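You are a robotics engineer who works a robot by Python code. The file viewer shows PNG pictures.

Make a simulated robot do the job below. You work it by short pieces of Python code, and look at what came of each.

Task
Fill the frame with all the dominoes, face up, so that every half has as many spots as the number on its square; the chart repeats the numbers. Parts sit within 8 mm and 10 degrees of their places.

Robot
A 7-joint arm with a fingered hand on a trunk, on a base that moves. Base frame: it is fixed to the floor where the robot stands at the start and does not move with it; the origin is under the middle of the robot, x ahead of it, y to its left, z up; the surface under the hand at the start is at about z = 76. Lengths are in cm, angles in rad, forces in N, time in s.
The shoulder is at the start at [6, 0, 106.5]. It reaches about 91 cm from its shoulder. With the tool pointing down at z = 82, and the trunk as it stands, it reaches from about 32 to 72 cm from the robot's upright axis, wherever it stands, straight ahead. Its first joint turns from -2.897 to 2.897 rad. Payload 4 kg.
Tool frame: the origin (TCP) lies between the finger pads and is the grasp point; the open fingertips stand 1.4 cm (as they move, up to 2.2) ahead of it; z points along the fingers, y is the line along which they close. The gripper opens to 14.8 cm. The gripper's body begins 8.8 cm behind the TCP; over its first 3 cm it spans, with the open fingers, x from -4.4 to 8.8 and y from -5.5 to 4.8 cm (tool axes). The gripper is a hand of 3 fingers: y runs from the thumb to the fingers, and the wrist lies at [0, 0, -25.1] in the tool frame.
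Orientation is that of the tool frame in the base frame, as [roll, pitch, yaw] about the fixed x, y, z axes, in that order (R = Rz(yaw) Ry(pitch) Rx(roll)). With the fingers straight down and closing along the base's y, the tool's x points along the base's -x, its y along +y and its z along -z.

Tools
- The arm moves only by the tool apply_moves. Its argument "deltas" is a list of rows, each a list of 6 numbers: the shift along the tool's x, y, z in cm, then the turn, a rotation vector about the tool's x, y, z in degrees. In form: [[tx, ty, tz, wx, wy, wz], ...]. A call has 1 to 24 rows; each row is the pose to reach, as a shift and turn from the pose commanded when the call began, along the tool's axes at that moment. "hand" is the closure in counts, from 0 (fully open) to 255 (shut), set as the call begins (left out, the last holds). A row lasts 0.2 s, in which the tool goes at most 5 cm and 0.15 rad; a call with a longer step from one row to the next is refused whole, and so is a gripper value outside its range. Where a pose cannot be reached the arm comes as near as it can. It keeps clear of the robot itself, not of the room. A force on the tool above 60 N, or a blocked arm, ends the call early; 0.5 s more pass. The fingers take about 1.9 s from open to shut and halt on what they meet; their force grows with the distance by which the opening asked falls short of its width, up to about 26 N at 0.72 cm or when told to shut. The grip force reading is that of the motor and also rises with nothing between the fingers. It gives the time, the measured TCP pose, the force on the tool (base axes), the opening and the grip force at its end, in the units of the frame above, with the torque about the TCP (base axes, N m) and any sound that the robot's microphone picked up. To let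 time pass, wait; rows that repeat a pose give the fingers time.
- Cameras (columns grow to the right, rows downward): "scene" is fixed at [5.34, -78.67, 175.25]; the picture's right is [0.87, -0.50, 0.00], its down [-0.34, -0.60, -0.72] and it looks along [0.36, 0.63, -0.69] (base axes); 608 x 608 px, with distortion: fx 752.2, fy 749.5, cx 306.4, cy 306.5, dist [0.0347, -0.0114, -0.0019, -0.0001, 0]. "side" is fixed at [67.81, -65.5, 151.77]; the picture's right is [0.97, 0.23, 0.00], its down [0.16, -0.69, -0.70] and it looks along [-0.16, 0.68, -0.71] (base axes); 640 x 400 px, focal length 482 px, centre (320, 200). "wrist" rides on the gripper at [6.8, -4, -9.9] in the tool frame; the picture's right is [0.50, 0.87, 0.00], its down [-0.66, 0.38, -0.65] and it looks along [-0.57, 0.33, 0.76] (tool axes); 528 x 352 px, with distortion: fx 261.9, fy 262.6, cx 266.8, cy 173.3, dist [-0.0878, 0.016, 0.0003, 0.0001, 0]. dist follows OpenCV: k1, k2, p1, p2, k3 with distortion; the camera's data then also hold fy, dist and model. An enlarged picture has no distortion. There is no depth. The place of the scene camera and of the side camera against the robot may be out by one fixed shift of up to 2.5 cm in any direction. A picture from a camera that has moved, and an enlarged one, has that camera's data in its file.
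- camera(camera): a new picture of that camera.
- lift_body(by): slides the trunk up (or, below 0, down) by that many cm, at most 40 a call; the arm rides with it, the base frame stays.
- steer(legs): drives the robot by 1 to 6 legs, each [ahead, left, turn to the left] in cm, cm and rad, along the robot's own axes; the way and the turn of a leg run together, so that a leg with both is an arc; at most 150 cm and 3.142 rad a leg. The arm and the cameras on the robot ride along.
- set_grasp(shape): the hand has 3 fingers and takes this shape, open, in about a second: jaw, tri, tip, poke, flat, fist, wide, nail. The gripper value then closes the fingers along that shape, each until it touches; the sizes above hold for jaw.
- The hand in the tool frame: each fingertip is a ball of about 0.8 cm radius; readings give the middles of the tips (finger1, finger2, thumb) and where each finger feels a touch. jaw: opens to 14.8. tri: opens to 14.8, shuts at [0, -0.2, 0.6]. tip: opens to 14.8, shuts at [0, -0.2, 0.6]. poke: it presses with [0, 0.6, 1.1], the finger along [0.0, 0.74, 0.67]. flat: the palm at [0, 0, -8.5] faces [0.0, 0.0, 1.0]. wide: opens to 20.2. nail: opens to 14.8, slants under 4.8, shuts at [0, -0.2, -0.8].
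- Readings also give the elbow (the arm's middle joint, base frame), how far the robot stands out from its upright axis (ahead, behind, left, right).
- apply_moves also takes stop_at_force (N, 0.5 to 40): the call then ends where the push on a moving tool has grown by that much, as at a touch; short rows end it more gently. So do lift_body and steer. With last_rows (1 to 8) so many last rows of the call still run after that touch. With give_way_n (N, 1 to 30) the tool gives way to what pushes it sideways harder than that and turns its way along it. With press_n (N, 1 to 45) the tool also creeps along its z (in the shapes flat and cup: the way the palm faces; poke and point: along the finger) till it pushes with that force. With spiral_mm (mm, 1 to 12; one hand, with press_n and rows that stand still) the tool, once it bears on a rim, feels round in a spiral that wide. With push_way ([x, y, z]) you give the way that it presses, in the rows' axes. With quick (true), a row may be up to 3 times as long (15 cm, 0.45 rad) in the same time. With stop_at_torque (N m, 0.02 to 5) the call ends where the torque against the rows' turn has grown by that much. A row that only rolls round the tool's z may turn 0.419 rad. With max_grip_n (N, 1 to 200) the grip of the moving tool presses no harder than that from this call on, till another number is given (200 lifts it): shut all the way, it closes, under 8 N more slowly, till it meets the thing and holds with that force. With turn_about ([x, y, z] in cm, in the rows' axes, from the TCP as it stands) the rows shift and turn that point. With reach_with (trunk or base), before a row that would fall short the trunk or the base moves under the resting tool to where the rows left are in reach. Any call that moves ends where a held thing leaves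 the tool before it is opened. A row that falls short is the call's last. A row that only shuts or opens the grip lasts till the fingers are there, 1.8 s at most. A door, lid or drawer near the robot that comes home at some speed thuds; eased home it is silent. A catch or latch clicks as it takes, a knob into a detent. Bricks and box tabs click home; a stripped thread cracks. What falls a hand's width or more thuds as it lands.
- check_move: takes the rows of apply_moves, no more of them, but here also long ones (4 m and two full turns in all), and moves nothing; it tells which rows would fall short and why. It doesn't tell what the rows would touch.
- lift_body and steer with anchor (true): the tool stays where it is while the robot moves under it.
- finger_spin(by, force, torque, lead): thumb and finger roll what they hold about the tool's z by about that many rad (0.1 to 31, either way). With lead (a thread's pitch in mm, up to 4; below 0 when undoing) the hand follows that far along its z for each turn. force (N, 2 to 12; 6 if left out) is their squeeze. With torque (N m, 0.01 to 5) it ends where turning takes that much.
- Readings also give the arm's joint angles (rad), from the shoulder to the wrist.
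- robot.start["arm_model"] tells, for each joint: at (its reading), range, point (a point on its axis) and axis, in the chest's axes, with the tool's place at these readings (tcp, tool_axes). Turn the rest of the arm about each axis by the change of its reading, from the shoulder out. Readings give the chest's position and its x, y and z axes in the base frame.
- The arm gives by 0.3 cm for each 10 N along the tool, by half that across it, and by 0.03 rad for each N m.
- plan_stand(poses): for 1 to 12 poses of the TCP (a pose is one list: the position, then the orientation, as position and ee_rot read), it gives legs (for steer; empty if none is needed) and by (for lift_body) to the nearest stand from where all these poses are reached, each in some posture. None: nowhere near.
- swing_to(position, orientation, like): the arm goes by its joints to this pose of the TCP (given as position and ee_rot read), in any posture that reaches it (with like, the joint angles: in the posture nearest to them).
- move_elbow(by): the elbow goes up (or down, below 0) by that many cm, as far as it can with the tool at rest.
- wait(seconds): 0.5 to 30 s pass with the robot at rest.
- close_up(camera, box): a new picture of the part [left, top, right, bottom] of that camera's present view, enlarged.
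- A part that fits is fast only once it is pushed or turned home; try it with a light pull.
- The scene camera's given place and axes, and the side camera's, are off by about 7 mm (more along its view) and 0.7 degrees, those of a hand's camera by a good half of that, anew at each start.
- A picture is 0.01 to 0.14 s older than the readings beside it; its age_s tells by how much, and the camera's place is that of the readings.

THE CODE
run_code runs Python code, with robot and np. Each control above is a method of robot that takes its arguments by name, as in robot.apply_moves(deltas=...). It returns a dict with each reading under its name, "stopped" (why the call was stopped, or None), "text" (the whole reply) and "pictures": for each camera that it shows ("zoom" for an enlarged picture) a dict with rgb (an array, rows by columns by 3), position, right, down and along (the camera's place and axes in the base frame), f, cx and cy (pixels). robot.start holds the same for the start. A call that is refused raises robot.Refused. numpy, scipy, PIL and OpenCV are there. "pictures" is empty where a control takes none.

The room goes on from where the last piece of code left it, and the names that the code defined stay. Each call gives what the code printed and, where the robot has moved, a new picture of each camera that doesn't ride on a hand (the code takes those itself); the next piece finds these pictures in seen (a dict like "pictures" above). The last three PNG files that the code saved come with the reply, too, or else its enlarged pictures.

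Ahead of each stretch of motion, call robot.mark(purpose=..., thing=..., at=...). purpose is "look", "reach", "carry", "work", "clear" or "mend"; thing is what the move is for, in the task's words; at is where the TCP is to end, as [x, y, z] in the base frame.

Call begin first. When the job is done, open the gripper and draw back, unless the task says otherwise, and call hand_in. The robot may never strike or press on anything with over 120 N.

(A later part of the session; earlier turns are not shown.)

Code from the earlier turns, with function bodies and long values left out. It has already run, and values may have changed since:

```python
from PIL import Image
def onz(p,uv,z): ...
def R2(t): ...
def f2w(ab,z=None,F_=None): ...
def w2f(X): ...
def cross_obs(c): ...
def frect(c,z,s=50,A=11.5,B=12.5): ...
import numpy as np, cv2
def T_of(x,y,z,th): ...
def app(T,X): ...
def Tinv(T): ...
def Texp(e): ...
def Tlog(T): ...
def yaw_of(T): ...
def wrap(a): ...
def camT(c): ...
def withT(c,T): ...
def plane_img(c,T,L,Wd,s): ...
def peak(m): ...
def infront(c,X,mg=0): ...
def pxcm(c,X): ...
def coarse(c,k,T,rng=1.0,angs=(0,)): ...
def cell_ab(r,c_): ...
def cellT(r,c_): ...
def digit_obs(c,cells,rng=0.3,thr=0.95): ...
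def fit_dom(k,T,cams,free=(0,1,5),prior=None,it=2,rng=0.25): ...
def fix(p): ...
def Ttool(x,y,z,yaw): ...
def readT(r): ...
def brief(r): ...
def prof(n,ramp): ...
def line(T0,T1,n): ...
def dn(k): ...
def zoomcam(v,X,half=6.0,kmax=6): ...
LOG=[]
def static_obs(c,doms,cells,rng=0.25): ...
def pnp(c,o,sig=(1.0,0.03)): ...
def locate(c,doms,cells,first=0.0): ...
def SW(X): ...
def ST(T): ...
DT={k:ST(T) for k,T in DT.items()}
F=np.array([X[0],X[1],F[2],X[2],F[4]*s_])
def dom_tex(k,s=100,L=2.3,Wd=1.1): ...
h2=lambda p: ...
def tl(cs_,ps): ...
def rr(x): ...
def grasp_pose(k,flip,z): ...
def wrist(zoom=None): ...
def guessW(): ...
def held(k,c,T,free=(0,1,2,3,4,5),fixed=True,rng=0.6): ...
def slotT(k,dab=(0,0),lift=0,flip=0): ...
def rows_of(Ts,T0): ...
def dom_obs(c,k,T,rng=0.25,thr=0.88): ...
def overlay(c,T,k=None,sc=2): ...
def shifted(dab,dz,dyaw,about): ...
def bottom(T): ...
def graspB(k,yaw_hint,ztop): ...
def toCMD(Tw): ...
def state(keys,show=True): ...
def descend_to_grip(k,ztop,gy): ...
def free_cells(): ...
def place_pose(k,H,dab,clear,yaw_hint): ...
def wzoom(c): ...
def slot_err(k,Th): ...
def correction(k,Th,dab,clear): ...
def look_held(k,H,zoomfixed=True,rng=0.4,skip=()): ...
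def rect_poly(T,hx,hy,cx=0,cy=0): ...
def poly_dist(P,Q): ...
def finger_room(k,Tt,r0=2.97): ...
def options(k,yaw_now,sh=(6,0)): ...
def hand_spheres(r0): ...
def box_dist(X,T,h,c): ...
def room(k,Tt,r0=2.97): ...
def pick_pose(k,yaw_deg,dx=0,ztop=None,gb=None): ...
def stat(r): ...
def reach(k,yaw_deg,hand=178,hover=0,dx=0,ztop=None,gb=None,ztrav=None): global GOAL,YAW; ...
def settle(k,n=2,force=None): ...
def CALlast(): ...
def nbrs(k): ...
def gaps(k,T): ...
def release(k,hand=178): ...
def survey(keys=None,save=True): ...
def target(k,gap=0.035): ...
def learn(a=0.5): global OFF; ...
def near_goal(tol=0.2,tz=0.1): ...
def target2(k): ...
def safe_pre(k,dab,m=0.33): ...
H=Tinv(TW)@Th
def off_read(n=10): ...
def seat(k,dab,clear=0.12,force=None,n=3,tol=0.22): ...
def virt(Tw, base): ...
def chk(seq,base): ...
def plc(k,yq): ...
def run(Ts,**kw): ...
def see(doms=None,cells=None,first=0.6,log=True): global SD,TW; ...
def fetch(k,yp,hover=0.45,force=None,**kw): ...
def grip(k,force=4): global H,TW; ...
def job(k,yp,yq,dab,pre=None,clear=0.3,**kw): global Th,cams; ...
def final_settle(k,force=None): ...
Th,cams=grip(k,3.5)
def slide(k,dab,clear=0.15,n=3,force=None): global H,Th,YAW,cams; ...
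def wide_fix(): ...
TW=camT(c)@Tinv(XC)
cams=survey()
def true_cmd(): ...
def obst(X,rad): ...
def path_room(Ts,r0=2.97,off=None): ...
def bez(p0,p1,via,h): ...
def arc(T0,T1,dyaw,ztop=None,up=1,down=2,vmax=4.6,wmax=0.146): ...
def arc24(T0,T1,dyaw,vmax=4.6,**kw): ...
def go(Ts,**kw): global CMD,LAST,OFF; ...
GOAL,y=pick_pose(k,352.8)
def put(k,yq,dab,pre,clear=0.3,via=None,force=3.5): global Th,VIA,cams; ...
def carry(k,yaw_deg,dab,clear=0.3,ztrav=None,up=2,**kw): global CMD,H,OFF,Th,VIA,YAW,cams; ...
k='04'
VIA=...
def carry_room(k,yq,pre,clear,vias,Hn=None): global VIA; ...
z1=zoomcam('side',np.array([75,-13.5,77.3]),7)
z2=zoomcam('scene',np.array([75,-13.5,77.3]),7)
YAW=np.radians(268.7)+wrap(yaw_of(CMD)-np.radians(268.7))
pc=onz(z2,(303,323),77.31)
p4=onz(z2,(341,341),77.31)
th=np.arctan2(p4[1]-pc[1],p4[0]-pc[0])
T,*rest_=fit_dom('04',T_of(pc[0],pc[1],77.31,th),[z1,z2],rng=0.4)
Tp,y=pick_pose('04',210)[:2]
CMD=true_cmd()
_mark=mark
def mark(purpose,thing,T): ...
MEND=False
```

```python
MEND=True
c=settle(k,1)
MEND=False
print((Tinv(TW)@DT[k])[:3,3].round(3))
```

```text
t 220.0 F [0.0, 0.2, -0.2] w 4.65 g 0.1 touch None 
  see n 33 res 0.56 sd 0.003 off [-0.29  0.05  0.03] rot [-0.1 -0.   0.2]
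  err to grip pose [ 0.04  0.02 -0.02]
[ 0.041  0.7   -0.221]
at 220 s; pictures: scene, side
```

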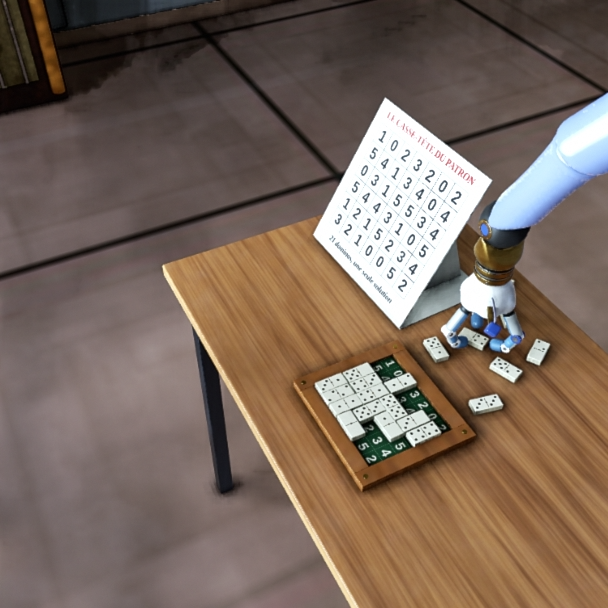

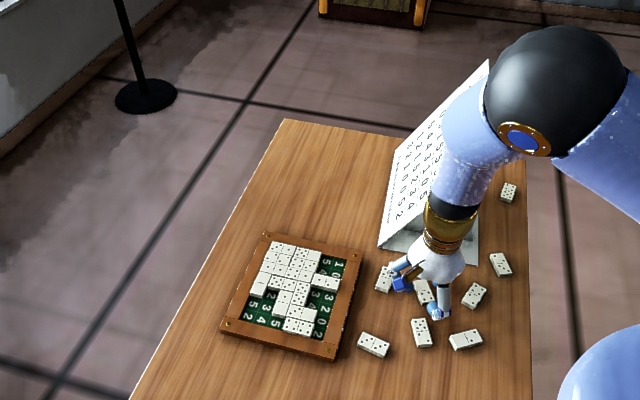

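```python
def arc24(T0,T1,dyaw,vmax=4.6,**kw):
    opts=[(0.125,vmax)] if vmax<4 else []
    for w_,v_ in opts+[(0.146,vmax),(0.146,4.2),(0.146,4.8)]+([] if vmax<4 else [(0.16,4.8),(0.175,4.8),(0.19,4.8),(0.21,4.8),(0.24,4.9)]):
        Ts=arc(T0,T1,dyaw,wmax=w_,vmax=max(v_,vmax),**kw)
        if Ts is not None and len(Ts)<=24: return Ts
ZTRAV=80.7
o=carry_room(k,87.6,(0.2,0.22),0.45,[None,(66,-18),(66,-21),(62,-24)]); print(o)
via=next(v for v,n,m in o if m>=1.8)
dab=np.array([-0.16,-0.07])
put(k,87.6,dab,(0.2,0.22),clear=0.45,via=via)
```

```text
[(None, 22, 2.88), ((66, -18), 22, 3.0), ((66, -21), 22, 3.0), ((62, -24), 22, 3.0)]
  aim [-0.16 -0.07] {'rimF': 0.241, '34': -0.039, '14': 0.117, '12': 0.038, '05': 0.146} pre {'rimF': -0.119, '34': 0.322, '14': 0.478, '12': 0.329, '05': 0.282}
  t 221.7 F [1.2, 1.0, -0.6] w 2.73 g 3.2 touch [[1.16, 1.1, -0.1], [-1.21, 1.07, -0.12], [0.29, -1.71, -0.22]] 
  see n 28 res 0.41 sd 0.003 off [-0.29  0.05  0.01] rot [-0.2 -0.   0.2]
held 04 [5, 4, 3] 1.32 W [ 74.515 -13.962  77.377] yaw -64.93 tilt [ 0.34 -0.52] | in tool [-0.011  0.68  -0.308] -90.51
  t 226.3 F [0.1, -0.1, 0.1] w 2.76 g 3.1 touch [[1.19, 1.25, -0.14], [-1.17, 1.18, -0.04], [-0.18, -1.67, -0.18]] 
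  joints [-0.115, 1.351, -0.977, 1.403, 1.211, 1.04, 2.107] [[1.79, 1.01, -0.79], [-1.89, 1.0, -0.87], [0.06, -2.12, -0.91]]
  see n 67 res 0.41 sd 0.004 off [-0.24 -0.06  0.12] rot [ 0.1  0.3 -0. ]
held 04 [5, 4] 1.09 W [ 57.445 -14.327  79.388] yaw 176.66 tilt [ 0.43 -0.05] | in tool [-0.012  0.724 -0.303] -89.6
  slot d [0.298 0.133] ang -0.92 bottom z [0.89  0.891 0.855 0.854] tips clear 0.493
  gaps {'rimF': -0.236, '34': 0.401, '14': 0.557, '12': 0.233, '05': 0.398}
at 226 s; pictures: scene, side, 756_zoom.png, 757_zoom.png, 758_zoom.png
```

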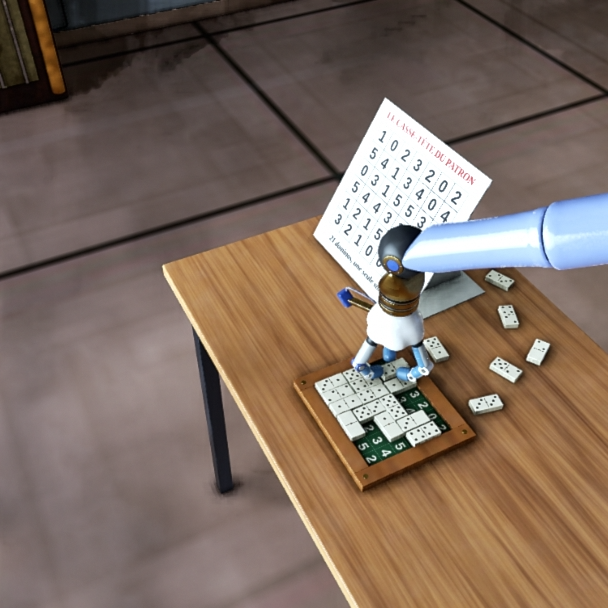

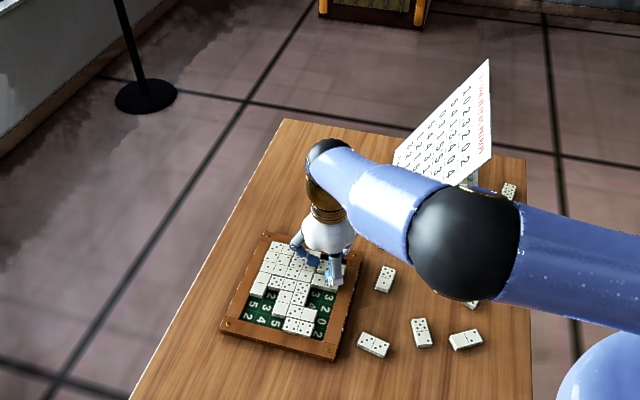

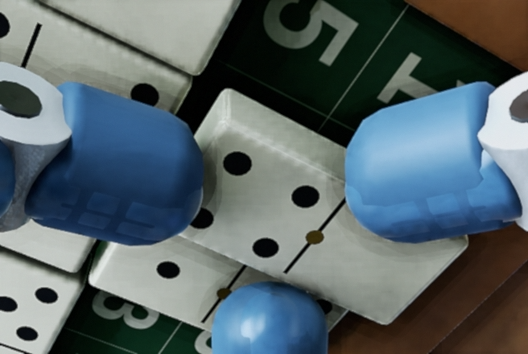

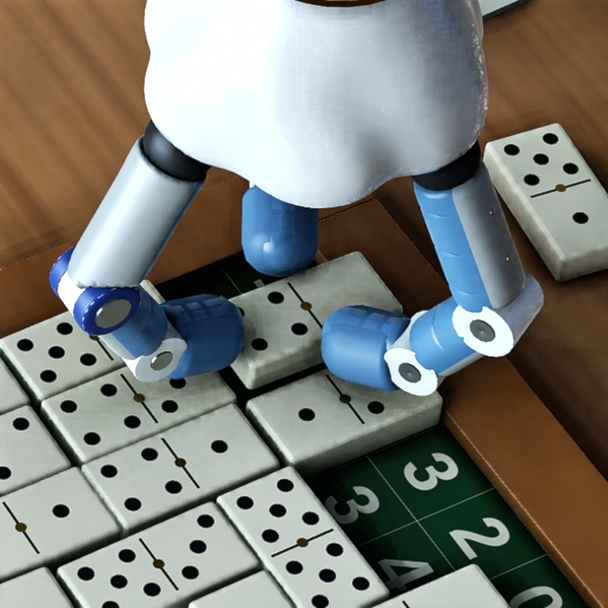

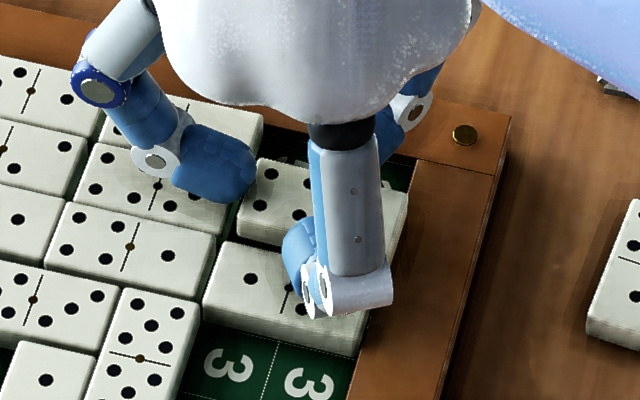

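```python
def seat2(k,dab,rim=0.14,clear=0.12,tol=0.22,n=3):
    learn()
    g=slide(k,dab,clear,n=n); learn(0.3)
    bz=bottom(Th)[:,2]; d,a=slot_err(k,Th)
    ok=all(v>rim for q,v in g.items() if q.startswith('rim')) and bz.max()<0.9 and abs(d-dab).max()<tol and abs(np.degrees(a))<2.5
    if not ok: print('CHECK before release'); return
    let_go(k)
def let_go(k):
    release(k)
    for q in nbrs(k):
        P=bottom(DT[k])[:,:2]; Q=bottom(DT[q])[:,:2]; ov=np.minimum(P.max(0),Q.max(0))-np.maximum(P.min(0),Q.min(0))
        if ov.min()>0.03:
            i=ov.argmin(); s=np.zeros(2); s[i]=ov[i]*np.sign(Q[:,i].mean()-P[:,i].mean()); DT[q][:2,3]+=R2(F[2])@s
seat2(k,dab)
```

```text
t 227.4 F [-0.1, 1.1, -0.3] w 2.76 g 3.4 touch [[1.14, 1.18, -0.07], [-1.25, 1.14, -0.07], [-0.19, -1.74, -0.19]] 
  see n 62 res 0.37 sd 0.004 off [-0.26 -0.05  0.1 ] rot [-0. -0. -0.]
held 04 [4, 4] 1.18 W [ 56.957 -14.496  79.   ] yaw 177.62 tilt [-0.    0.04] | in tool [-0.007  0.721 -0.312] -89.64
  slot d [-0.174 -0.058] ang 0.04 bottom z [0.486 0.485 0.485 0.486] tips clear 0.094
  gaps {'rimF': 0.254, '34': -0.052, '14': 0.104, '12': 0.048, '05': 0.136}
  t 228.6 F [0.0, -1.1, 0.2] w 4.65 g 0.1 touch None 
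  see n 70 res 0.3 sd 0.003 off [-0.26 -0.04  0.09] rot [-0.  0. -0.]
  released 04 [7, 7, 3] 0.71 bottom z [-0.005 -0.004 -0.004 -0.005]
  d [ 0.046 -0.043] ang 0.24 {'rimF': 0.03, '34': 0.172, '14': 0.328, '12': 0.055, '05': 0.132}
at 229 s; pictures: scene, side, a.png
```

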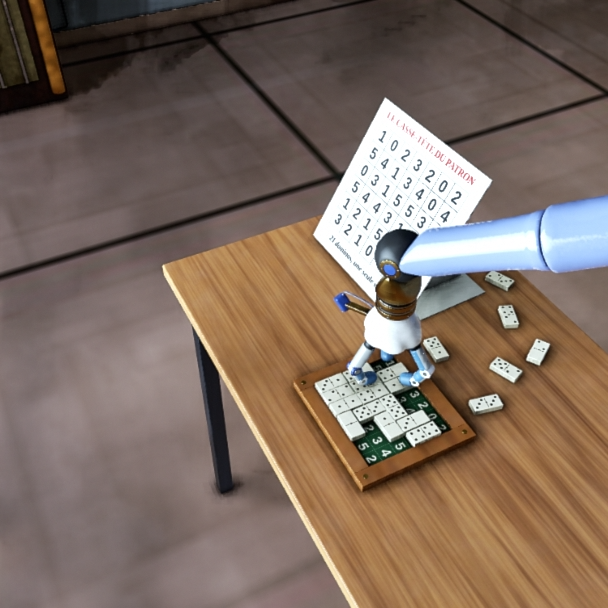

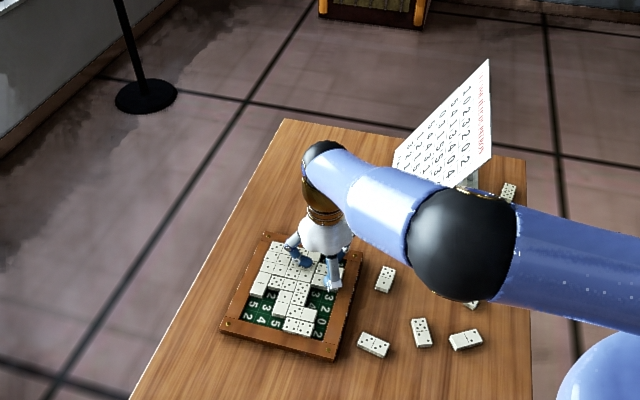

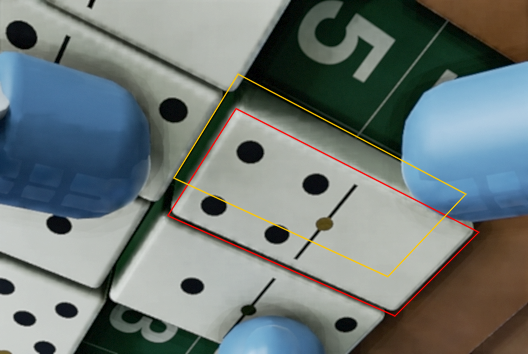

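```python
def reach_room(k,yp,vias,hover=0.45):
    global VIA
    Tp,y=pick_pose(k,yp)[:2]; Tg=toCMD(Tp); Tg[2,3]+=hover; out=[]
    for v in vias:
        VIA=v
        try: Ts=arc24(CMD,Tg,y-YAW,ztop=ZTRAV)
        finally: VIA=None
        out.append((v,len(Ts),round(path_room(Ts),2)))
    return out
def plan_carry(k,yp,yq,pre,clear,vias):
    global VIA
    Tp,y1=pick_pose(k,yp)[:2]; Hn=Tinv(Tp)@DT[k]; y0=np.radians(yq); Tq=place_pose(k,Hn,np.array(pre,float),clear,y0); y=y0+wrap(yaw_of(Tq)-y0); out=[]
    print(' end room',round(path_room([toCMD(Tq)]),2),'start room',round(path_room([toCMD(Tp)]),2),Tq[:3,3].round(1),round(np.degrees(y),1))
    for v in vias:
        VIA=v
        try: Ts=arc24(toCMD(Tp),toCMD(Tq),y-y1,ztop=ZTRAV,up=2,down=2,vmax=3.6)
        finally: VIA=None
        out.append((v,None if Ts is None else len(Ts),None if Ts is None else round(path_room(Ts),2)))
    return out
k='15'
print(room(k,pick_pose(k,170.9)[0]))
print(reach_room(k,170.9,[None,(62,-16),(62,-19)]))
print(plan_carry(k,170.9,267.6,(0.25,0.3),0.45,[None,(62,-15),(60,-16),(58,-17)]))
```

```text
[(0.58, 'own'), (0.61, 'frame'), (2.57, 'chart')]
[(None, 14, 2.67), ((62, -16), 14, 2.67), ((62, -19), 14, 2.67)]
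 end room 5.79 start room 2.57 [ 58.2 -11.7  79. ] 267.6
[(None, 19, 0.94), ((62, -15), 19, 1.91), ((60, -16), 19, 2.25), ((58, -17), 19, 2.55)]
at 229 s; pictures: none, as the robot has not moved
```

```python
ZTOP=-0.215
def fetch2(k,yp,via=None,hover=0.45,force=None,**kw):
    global VIA
    VIA=via
    try: c=reach(k,yp,hover=hover,**kw)
    finally: VIA=None
    learn(0.3)
    if SD.max()>0.05: raise RuntimeError('poor fix')
    survey()
    settle(k,force=force); e=(Tinv(TW)@GOAL)[:3,3]
    if abs(e[:2]).max()>0.22 or abs(e[2])>0.045: settle(k,1)
    print('  in tool',(Tinv(TW)@DT[k])[:3,3].round(3))
fetch2(k,170.9)
for d in [(0.25,0.3),(0,0),(0,-0.05),(-0.03,-0.08),(-0.05,-0.1)]:
    print(d,gaps(k,slotT(k,np.array(d,float))))
```

```text
15 room [(0.58, 'own'), (0.61, 'frame'), (2.57, 'chart')]
  t 231.7 F [0.3, 0.1, -0.2] w 4.66 g 0.0 touch None 
  see n 17 res 0.33 sd 0.021 off [-0.17  0.1   0.05] rot [-0.3 -0.   0.1]
  err to grip pose [ 0.08 -0.13  0.4 ] joints [-0.01, 1.148, -0.752, 1.798, 1.192, 0.74, 0.332]
  survey 13(0.03,0.01,0.0) 22(-0.07,0.07,-0.2) 11(0.05,0.13,-0.1) 00(0.08,0.16,-1.0) 34(-0.02,0.01,0.1) 14(-0.11,0.09,0.2) 35(0.16,-0.06,1.0) 55(0.12,0.07,0.7) 01(0.19,-0.09,0.8) 03(0.18,0.07,0.2) 44(0.39,-0.04,0.0) 12(-0.04,-0.04,-0.3) 05(0.06,-0.04,0.9) 04(0.05,-0.04,0.3)
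  t 232.5 F [-0.2, 0.5, -0.3] w 4.66 g 0.1 touch None 
  see n 17 res 0.51 sd 0.021 off [-0.24  0.13  0.02] rot [-0.3 -0.  -0. ]
  err to grip pose [-0.07 -0.02 -0.03]
  in tool [-0.071  0.66  -0.244]
(0.25, 0.3) {'rimL': -0.259, 'rimF': -0.169, '34': 0.435, '05': 0.337, '04': 0.408}
(0, 0) {'rimL': 0.041, 'rimF': 0.081, '34': 0.185, '05': 0.083, '04': 0.108}
(0, -0.05) {'rimL': 0.091, 'rimF': 0.081, '34': 0.185, '05': 0.083, '04': 0.058}
(-0.03, -0.08) {'rimL': 0.121, 'rimF': 0.111, '34': 0.155, '05': 0.053, '04': 0.028}
(-0.05, -0.1) {'rimL': 0.141, 'rimF': 0.131, '34': 0.135, '05': 0.033, '04': 0.008}
at 232 s; pictures: scene, side, 779_zoom.png, 780_zoom.png, 781_zoom.png
```

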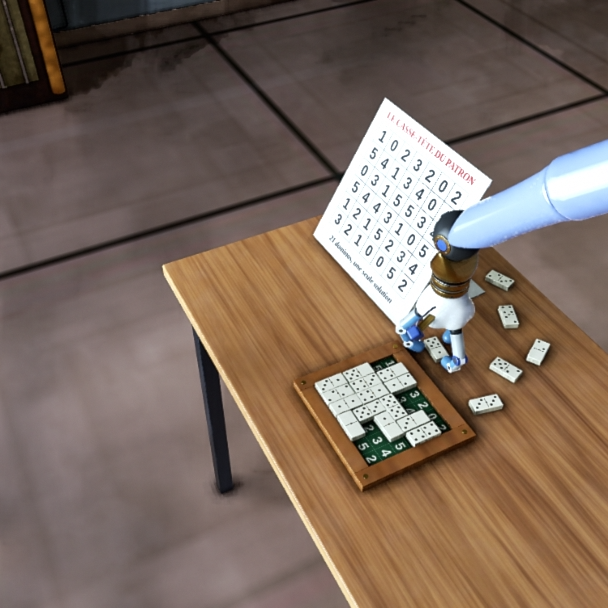

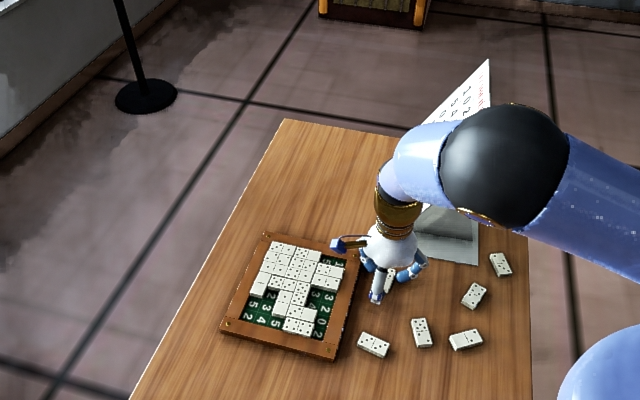

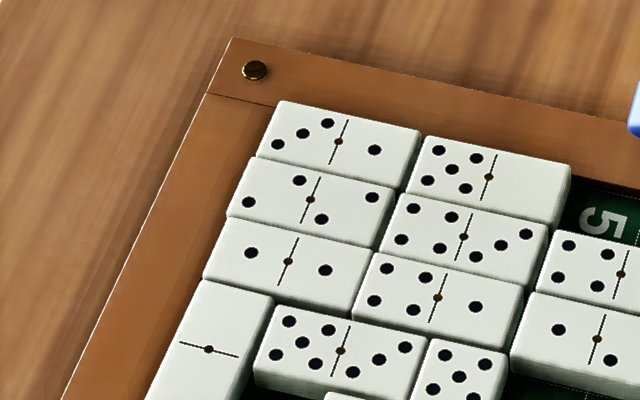

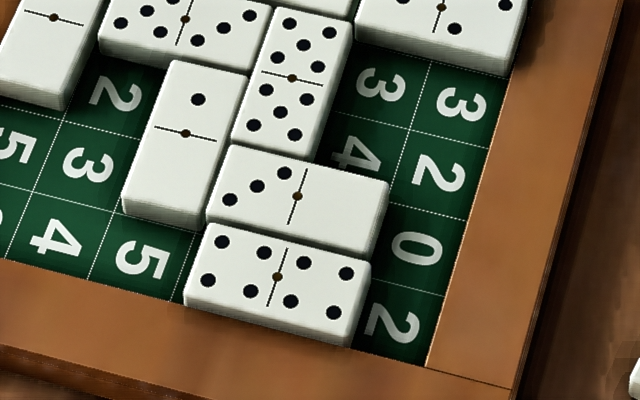

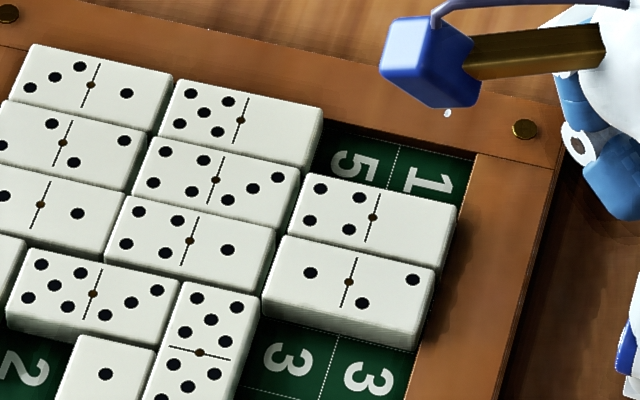

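```python
dab=np.array([-0.04,-0.08])
put(k,267.6,dab,(0.25,0.28),clear=0.45,via=(60,-16))
```

```text
aim [-0.04 -0.08] {'rimL': 0.121, 'rimF': 0.121, '34': 0.145, '05': 0.043, '04': 0.028} pre {'rimL': -0.239, 'rimF': -0.169, '34': 0.435, '05': 0.337, '04': 0.388}
  t 234.3 F [-1.3, -0.1, 0.1] w 2.62 g 3.8 touch [[1.14, 1.12, -0.14], [-1.14, 1.24, 0.08], [0.1, -1.65, -0.11]] 
  see n [7] res 0.44 sd 0.073 off [-0.28  0.13  0.06] rot [-0.3  0.1 -0.1]
held 15 [6, 5, 3] 1.69 W [ 67.274 -12.826  77.361] yaw 81.12 tilt [ 1.39 -0.58] | in tool [ 0.023  0.635 -0.295] 89.82
  t 238.4 F [1.0, 0.3, 0.6] w 2.66 g 3.7 touch [[1.17, 1.12, 0.02], [-1.21, 1.07, -0.04], [-0.02, -1.7, -0.16]] 
  joints [0.166, 1.152, -0.538, 1.408, 0.726, 0.778, -0.883] [[1.91, 1.03, -0.72], [-1.82, 0.88, -0.78], [-0.01, -2.21, -0.96]]
  see n 37 res 0.31 sd 0.006 off [-0.28  0.01  0.03] rot [0.2 0.2 0.1]
held 15 [6, 4, 4] 1.39 W [ 57.415 -11.708  79.282] yaw 177.41 tilt [-0.16 -1.61] | in tool [ 0.029  0.68  -0.287] 90.11
  slot d [0.168 0.298] ang -0.17 bottom z [0.73  0.797 0.805 0.737] tips clear 0.398
  gaps {'rimL': -0.264, 'rimF': -0.09, '34': 0.376, '05': 0.252, '04': 0.4}
at 238 s; pictures: scene, side, 795_zoom.png, 796_zoom.png, 797_zoom.png
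```

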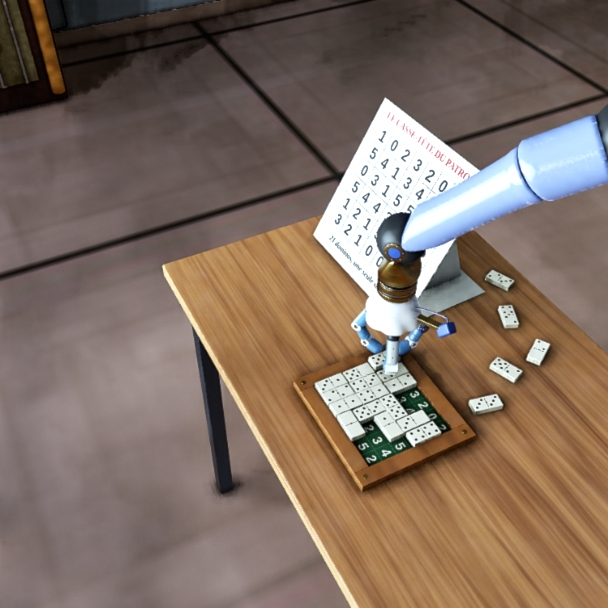

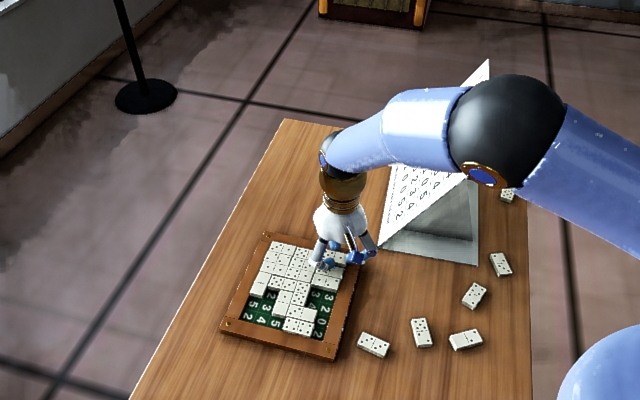

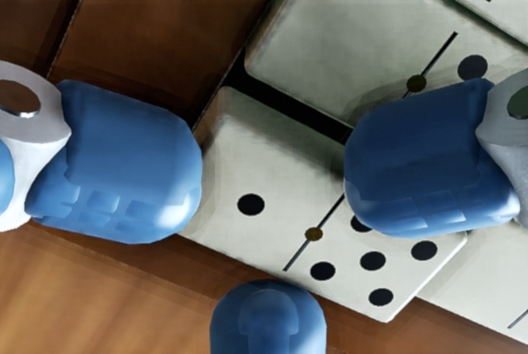

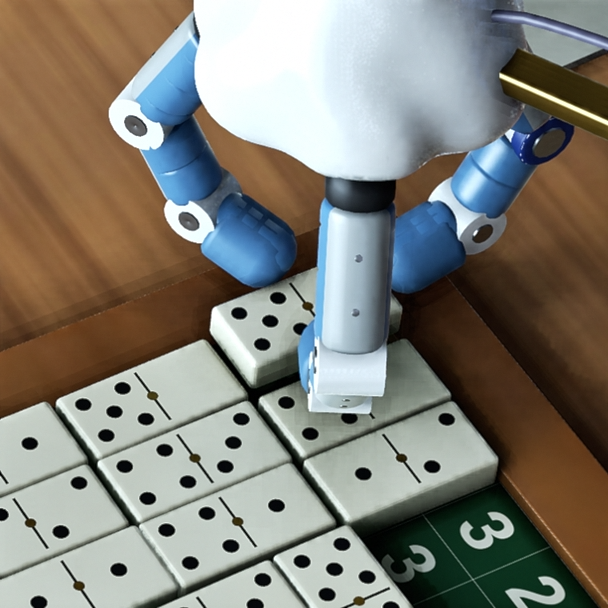

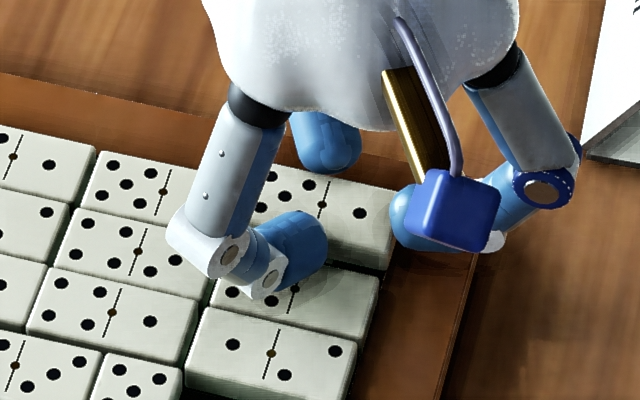

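```python
seat2(k,dab,rim=0.05)
```

```text
t 239.5 F [0.6, 0.6, -0.1] w 2.66 g 3.8 touch [[1.19, 1.19, -0.01], [-1.13, 1.09, -0.08], [-0.1, -1.75, -0.2]] 
  see n 31 res 0.3 sd 0.01 off [-0.27  0.03  0.09] rot [ 0.3  0.2 -0.1]
held 15 [6, 4, 4] 1.44 W [ 57.193 -12.057  79.055] yaw 177.38 tilt [-0.1  -1.56] | in tool [ 0.027  0.683 -0.282] 90.09
  slot d [-0.04  -0.061] ang -0.20 bottom z [0.507 0.572 0.575 0.509] tips clear 0.175
  gaps {'rimL': 0.095, 'rimF': 0.117, '34': 0.141, '05': 0.039, '04': 0.039}
  t 240.7 F [0.4, 0.7, 0.3] w 4.63 g 0.1 touch None 
  see n 29 res 0.3 sd 0.009 off [-0.27  0.03  0.07] rot [ 0.  -0.2 -0.1]
  released 15 [9, 5, 9] 0.76 bottom z [-0.002  0.002 -0.004 -0.008]
  d [ 0.009 -0.051] ang 1.39 {'rimL': 0.034, 'rimF': 0.044, '34': 0.223, '05': 0.096, '04': 0.022}
at 241 s; pictures: scene, side, a.png
```

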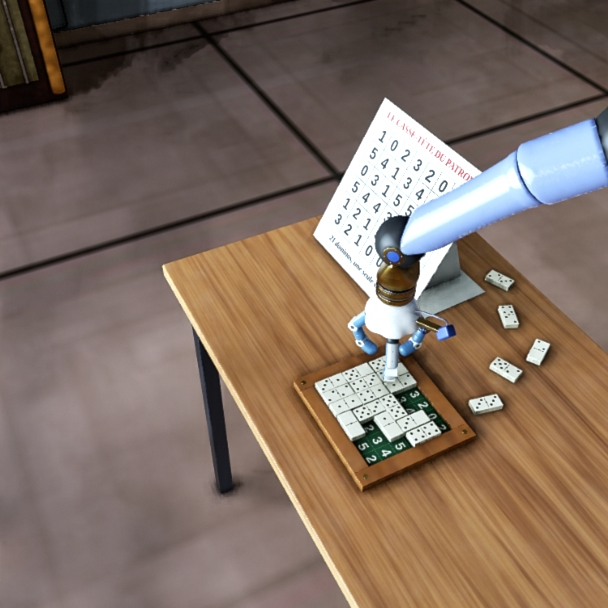

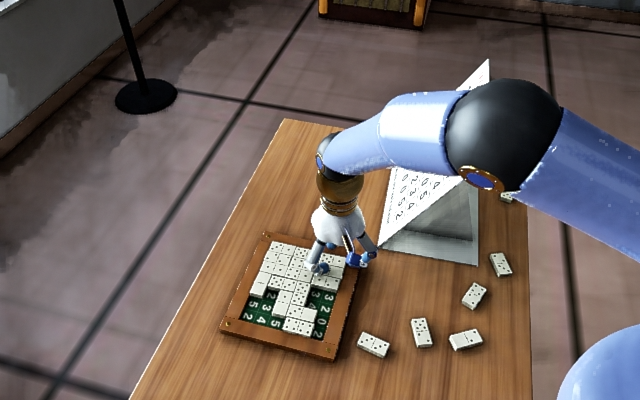

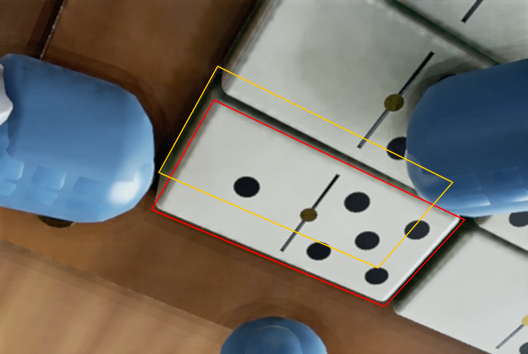

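```python
k='33'
print(room(k,pick_pose(k,256)[0]))
o=reach_room(k,256,[None,(60,-19)]); print(o)
print(plan_carry(k,256,267.6,(0.25,-0.33),0.45,[None]))
fetch2(k,256,via=next(v for v,n,m in o if m>=1.8))
for d in [(0.25,-0.33),(0,0),(-0.04,0.2)]:
    print(d,gaps(k,slotT(k,np.array(d,float))))
```

```text
[(0.58, 'own'), (2.2, 'frame'), (2.78, '25')]
[(None, 9, 6.31), ((60, -19), 9, 6.31)]
 end room 12.82 start room 13.09 [ 57.8 -19.8  79. ] 267.6
[(None, 10, 12.54)]
33 room [(0.58, 'own'), (2.2, 'frame'), (2.78, '25')]
  t 242.8 F [1.0, 0.8, 0.4] w 4.33 g 0.0 touch None 
  see n 43 res 0.46 sd 0.005 off [-0.32 -0.1   0.12] rot [0.1 0.1 0. ]
  err to grip pose [-0.13 -0.02  0.51] joints [-0.068, 0.929, -0.401, 2.012, 0.946, 0.394, -0.806]
  survey 13(0.03,0.01,0.0) 22(-0.07,0.07,-0.2) 11(0.05,0.13,-0.1) 00(0.08,0.16,-1.0) 34(-0.02,0.01,0.2) 14(-0.11,0.09,0.2) 35(0.16,-0.06,1.0) 55(0.12,0.07,0.7) 01(0.19,-0.09,0.8) 03(0.18,0.07,0.2) 44(0.39,-0.04,0.0) 12(-0.04,-0.04,-0.3) 05(-0.07,-0.03,0.9) 04(0.05,-0.05,0.2) 15(0.01,-0.05,1.4)
  t 243.6 F [0.6, 1.5, -0.1] w 4.33 g 0.1 touch None 
  see n 39 res 0.48 sd 0.005 off [-0.26 -0.06  0.13] rot [0.1 0.1 0.1]
  err to grip pose [0.06 0.04 0.  ]
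  in tool [ 0.056  0.721 -0.213]
(0.25, -0.33) {'rimF': -0.169, '14': 0.519, '55': 0.252, '12': 0.359}
(0, 0) {'rimF': 0.081, '14': 0.269, '55': 0.005, '12': 0.029}
(-0.04, 0.2) {'rimF': 0.121, '14': 0.229, '55': -0.032, '12': -0.171}
at 244 s; pictures: scene, side, 818_zoom.png, 819_zoom.png, 820_zoom.png
```

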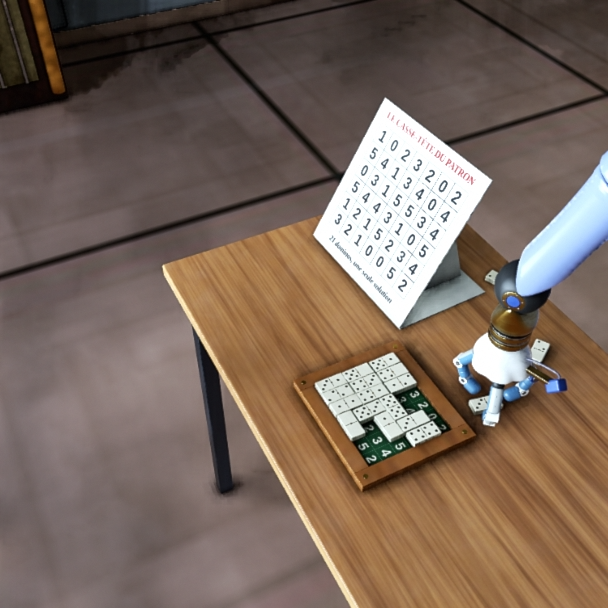

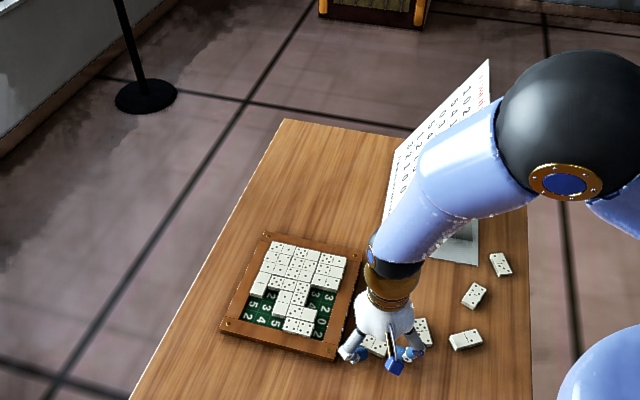

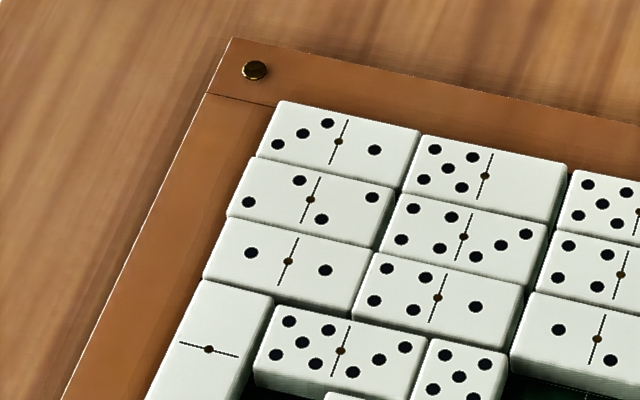

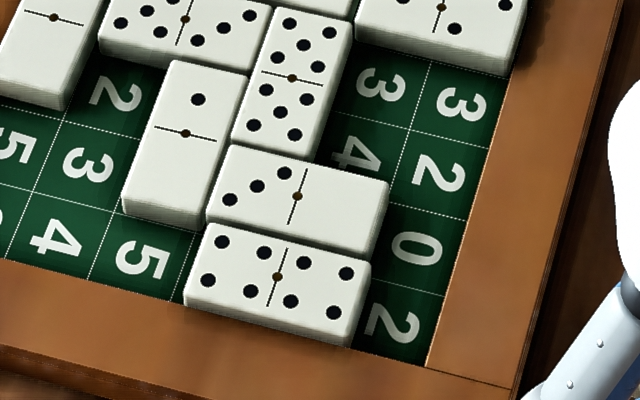

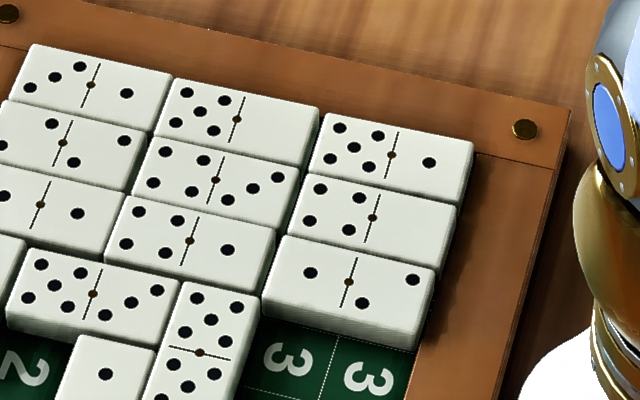

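```python
dab=np.array([-0.04,0.18])
put(k,267.6,dab,(0.25,-0.33),clear=0.42)
```

```text
aim [-0.04  0.18] {'rimF': 0.121, '14': 0.229, '55': -0.032, '12': -0.151} pre {'rimF': -0.169, '14': 0.519, '55': 0.252, '12': 0.359}
  t 245.1 F [1.1, -0.3, 1.6] w 2.59 g 3.7 touch [[1.27, 1.31, 0.07], [-1.09, 1.12, -0.01], [-0.33, -1.54, -0.06]] 
  see n 30 res 0.46 sd 0.005 off [-0.27 -0.06  0.09] rot [0.1 0.1 0.1]
held 33 [6, 4, 5] 1.26 W [ 67.029 -26.276  77.363] yaw -14.66 tilt [-1.22  0.32] | in tool [ 0.075  0.842 -0.298] -89.3
  t 247.5 F [0.7, 0.4, 0.4] w 2.5 g 3.5 touch [[1.38, 1.11, -0.03], [-1.12, 1.02, -0.05], [0.06, -1.55, -0.11]] 
  joints [0.012, 1.094, -0.515, 1.546, 0.737, 0.709, -0.806] [[1.96, 0.95, -0.78], [-1.66, 0.96, -0.72], [-0.02, -2.04, -0.8]]
  see n 79 res 0.4 sd 0.003 off [-0.28  0.07  0.08] rot [ 0.  -0.3  0.1]
held 33 [7, 4, 4] 1.39 W [ 57.172 -19.675  79.296] yaw -1.64 tilt [-0.92 -0.3 ] | in tool [ 0.095  0.825 -0.287] -89.97
  slot d [ 0.277 -0.254] ang 0.78 bottom z [0.826 0.813 0.736 0.75 ] tips clear 0.418
  gaps {'rimF': -0.211, '14': 0.529, '55': 0.291, '12': 0.254}
at 248 s; pictures: scene, side, 833_zoom.png, 834_zoom.png, 835_zoom.png
```

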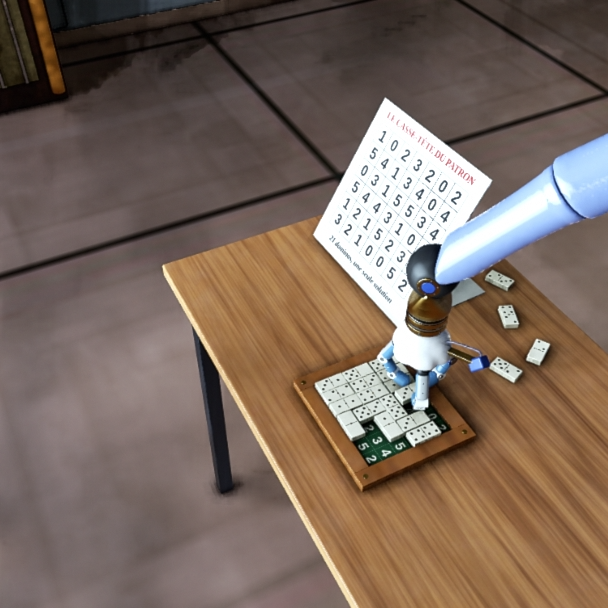

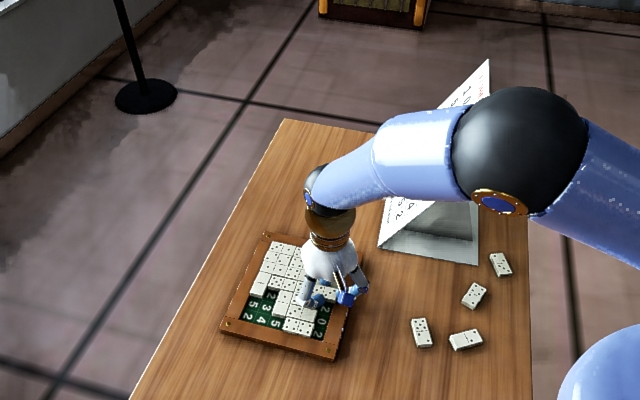

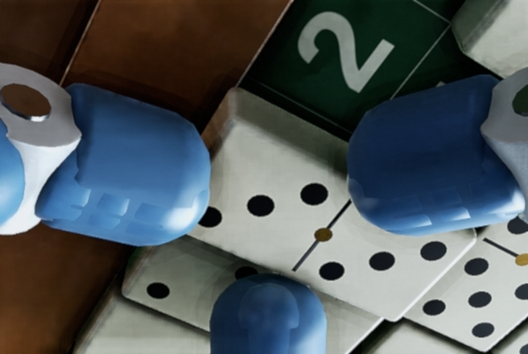

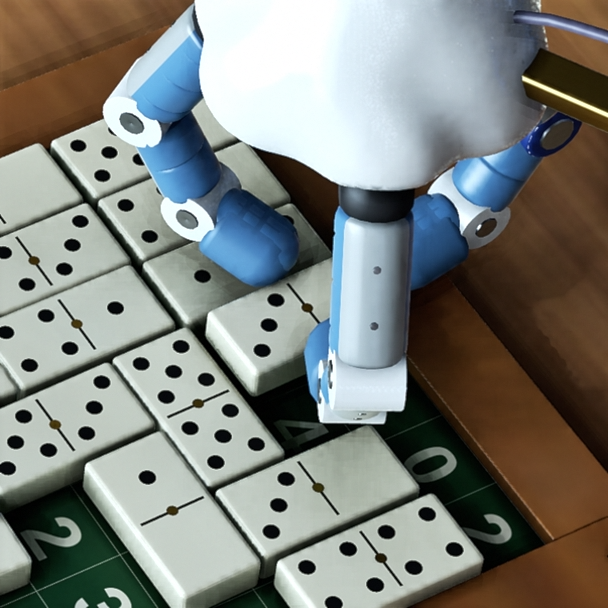

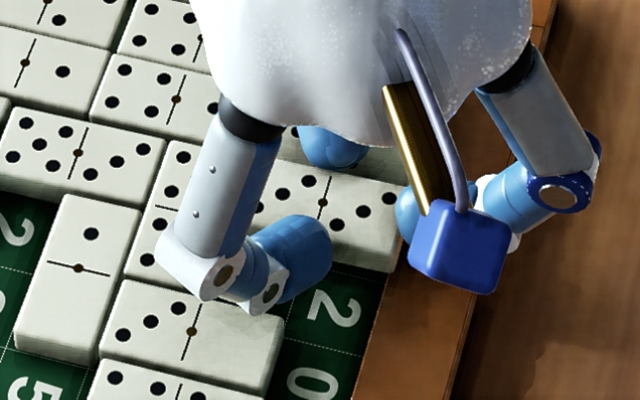

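```python
def slide_path(k,wps,force=None):
    """wps: list of (dab,clear,rows)"""
    global H,Th,cams,YAW
    Ts=[]; T0=CMD
    for d,cl,n in wps:
        Tg=correction(k,Th,np.array(d,float),cl); e=Tlog(Tinv(T0)@Tg)
        Ts+=[T0@Texp(e*(i+1)/n) for i in range(n)]; T0=Tg
    YAW+=wrap(yaw_of(Tg)-yaw_of(CMD))
    mark('carry',dn(k),Tg); r=go(Ts,**({} if force is None else dict(stop_at_force=force))); stat(r)
    Th,c,cams=look_held(k,H,skip=nbrs(k)); H=Tinv(TW)@Th
    g=gaps(k,Th); print('  gaps',g); return g
def ok_release(k,dab,g,rim=0.05,tol=0.2):
    bz=bottom(Th)[:,2]; d,a=slot_err(k,Th)
    return all(v>rim for q,v in g.items() if q.startswith('rim')) and bz.max()<0.8 and abs(d-dab).max()<tol and abs(np.degrees(a))<2.5
learn()
g=slide_path(k,[((-0.02,-0.08),0.32,2),(dab,0.14,3)]); learn(0.3)
if ok_release(k,dab,g,tol=0.12): let_go(k)
else: print('CHECK')
```

```text
t 248.9 F [-0.4, 0.2, -0.1] w 2.55 g 3.3 touch [[1.3, 1.1, 0.03], [-1.07, 1.03, -0.12], [0.09, -1.62, -0.1]] 
  see n 71 res 0.38 sd 0.003 off [-0.28 -0.01  0.05] rot [ 0.  -0.2  0.4]
held 33 [7, 4, 4] 1.14 W [ 56.885 -19.331  79.019] yaw -2.04 tilt [-0.32 -1.79] | in tool [ 0.111  0.814 -0.323] -90.09
  slot d [-0.037  0.106] ang 0.38 bottom z [0.553 0.477 0.456 0.531] tips clear 0.104
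  gaps {'rimF': 0.11, '14': 0.224, '55': -0.022, '12': -0.093}
  t 250.2 F [0.4, -0.2, -0.5] w 4.58 g 0.1 touch None 
  see n 72 res 0.39 sd 0.003 off [-0.28 -0.01  0.06] rot [ 0.  -0.2  0.4]
  released 33 [9, 5, 9] 0.71 bottom z [-0.    -0.003 -0.001  0.002]
  d [-0.073  0.028] ang 0.77 {'rimF': 0.138, '14': 0.18, '55': -0.056, '12': -0.031}
at 250 s; pictures: scene, side, a.png
```

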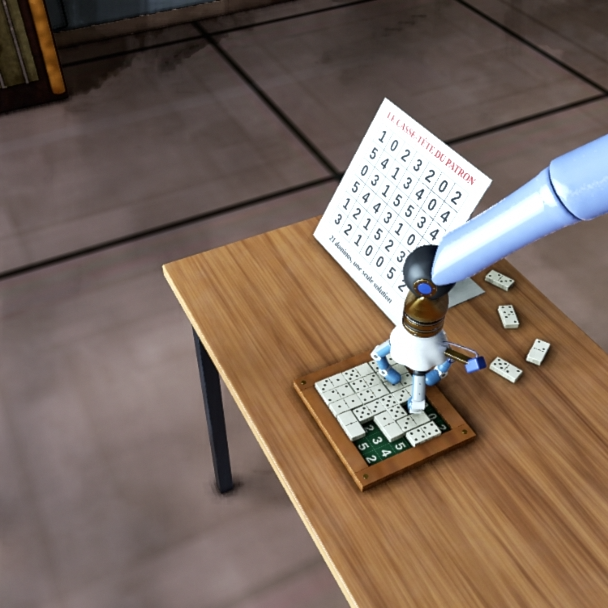

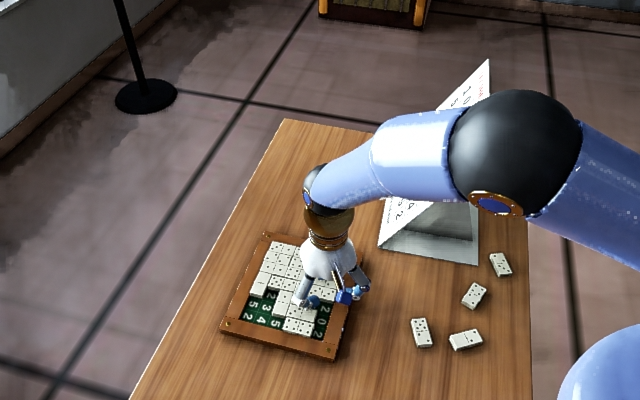

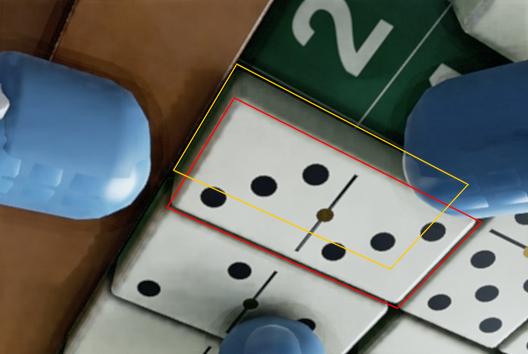

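```python
k='24'
print(room(k,pick_pose(k,154.4)[0]))
o=reach_room(k,154.4,[None,(72,-21),(75,-24)]); print(o)
print(plan_carry(k,154.4,267.6,(2.9,-0.3),0.4,[None,(76,-20),(76,-24)]))
```

```text
[(0.58, 'own'), (2.41, '02'), (5.17, '23')]
[(None, 18, 2.83), ((72, -21), 18, 2.83), ((75, -24), 18, 2.83)]
 end room 13.24 start room 2.84 [ 60.4 -22.3  79. ] 267.6
[(None, 21, 2.84), ((76, -20), 21, 2.84), ((76, -24), 21, 2.84)]
at 250 s; pictures: none, as the robot has not moved
```

```python
fetch2(k,154.4)
for d in [(2.9,-0.3),(2.8,0.2),(0,0),(-0.03,0.12)]:
    print(d,gaps(k,slotT(k,np.array(d,float))))
```

```text
24 room [(0.58, 'own'), (2.41, '02'), (5.17, '23')]
  t 254.0 F [0.2, 0.4, -0.8] w 4.64 g 0.0 touch None 
  see n [16, 9] res 0.38 sd 0.006 off [-0.22  0.03 -0.  ] rot [-0.  -0.   0.1]
  err to grip pose [ 0.05 -0.04  0.38] joints [0.216, 0.969, -0.628, 2.264, 1.55, 0.506, -0.101]
  survey 13(0.03,0.01,0.0) 22(-0.07,0.07,-0.2) 11(0.05,0.13,-0.1) 00(0.08,0.16,-1.0) 34(-0.02,0.01,0.2) 14(-0.11,0.09,0.2) 35(0.16,-0.06,1.0) 55(0.06,0.08,0.9) 01(0.18,-0.09,0.9) 03(0.18,0.07,0.2) 44(0.39,-0.04,0.0) 12(-0.04,0.03,0.3) 05(-0.07,-0.03,0.9) 04(0.05,-0.04,0.3) 15(0.01,-0.05,1.4) 33(-0.07,0.03,0.8)
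  t 254.6 F [-0.6, 0.1, 1.7] w 4.64 g 0.1 touch None 
  see n [16, 9] res 0.37 sd 0.006 off [-0.2   0.09  0.07] rot [-0.  -0.   0.2]
  err to grip pose [-0.01 -0.07  0.07]
  t 255.2 F [-0.5, -0.4, -0.1] w 4.64 g 0.1 touch None 
  see n [16, 9] res 0.4 sd 0.006 off [-0.25  0.09  0.11] rot [0.  0.  0.2]
  err to grip pose [-0.04  0.03  0.03]
  in tool [-0.046  0.71  -0.181]
(2.9, -0.3) {'rimF': -2.819, '03': 0.399, '33': 0.419}
(2.8, 0.2) {'rimF': -2.719, '03': 0.301, '33': -0.083}
(0, 0) {'rimF': 0.081, '55': 0.026, '03': 0.004, '33': 0.079}
(-0.03, 0.12) {'rimF': 0.111, '55': -0.004, '03': 0.124, '33': -0.042}
at 255 s; pictures: scene, side, 859_zoom.png, 862_zoom.png, 865_zoom.png
```

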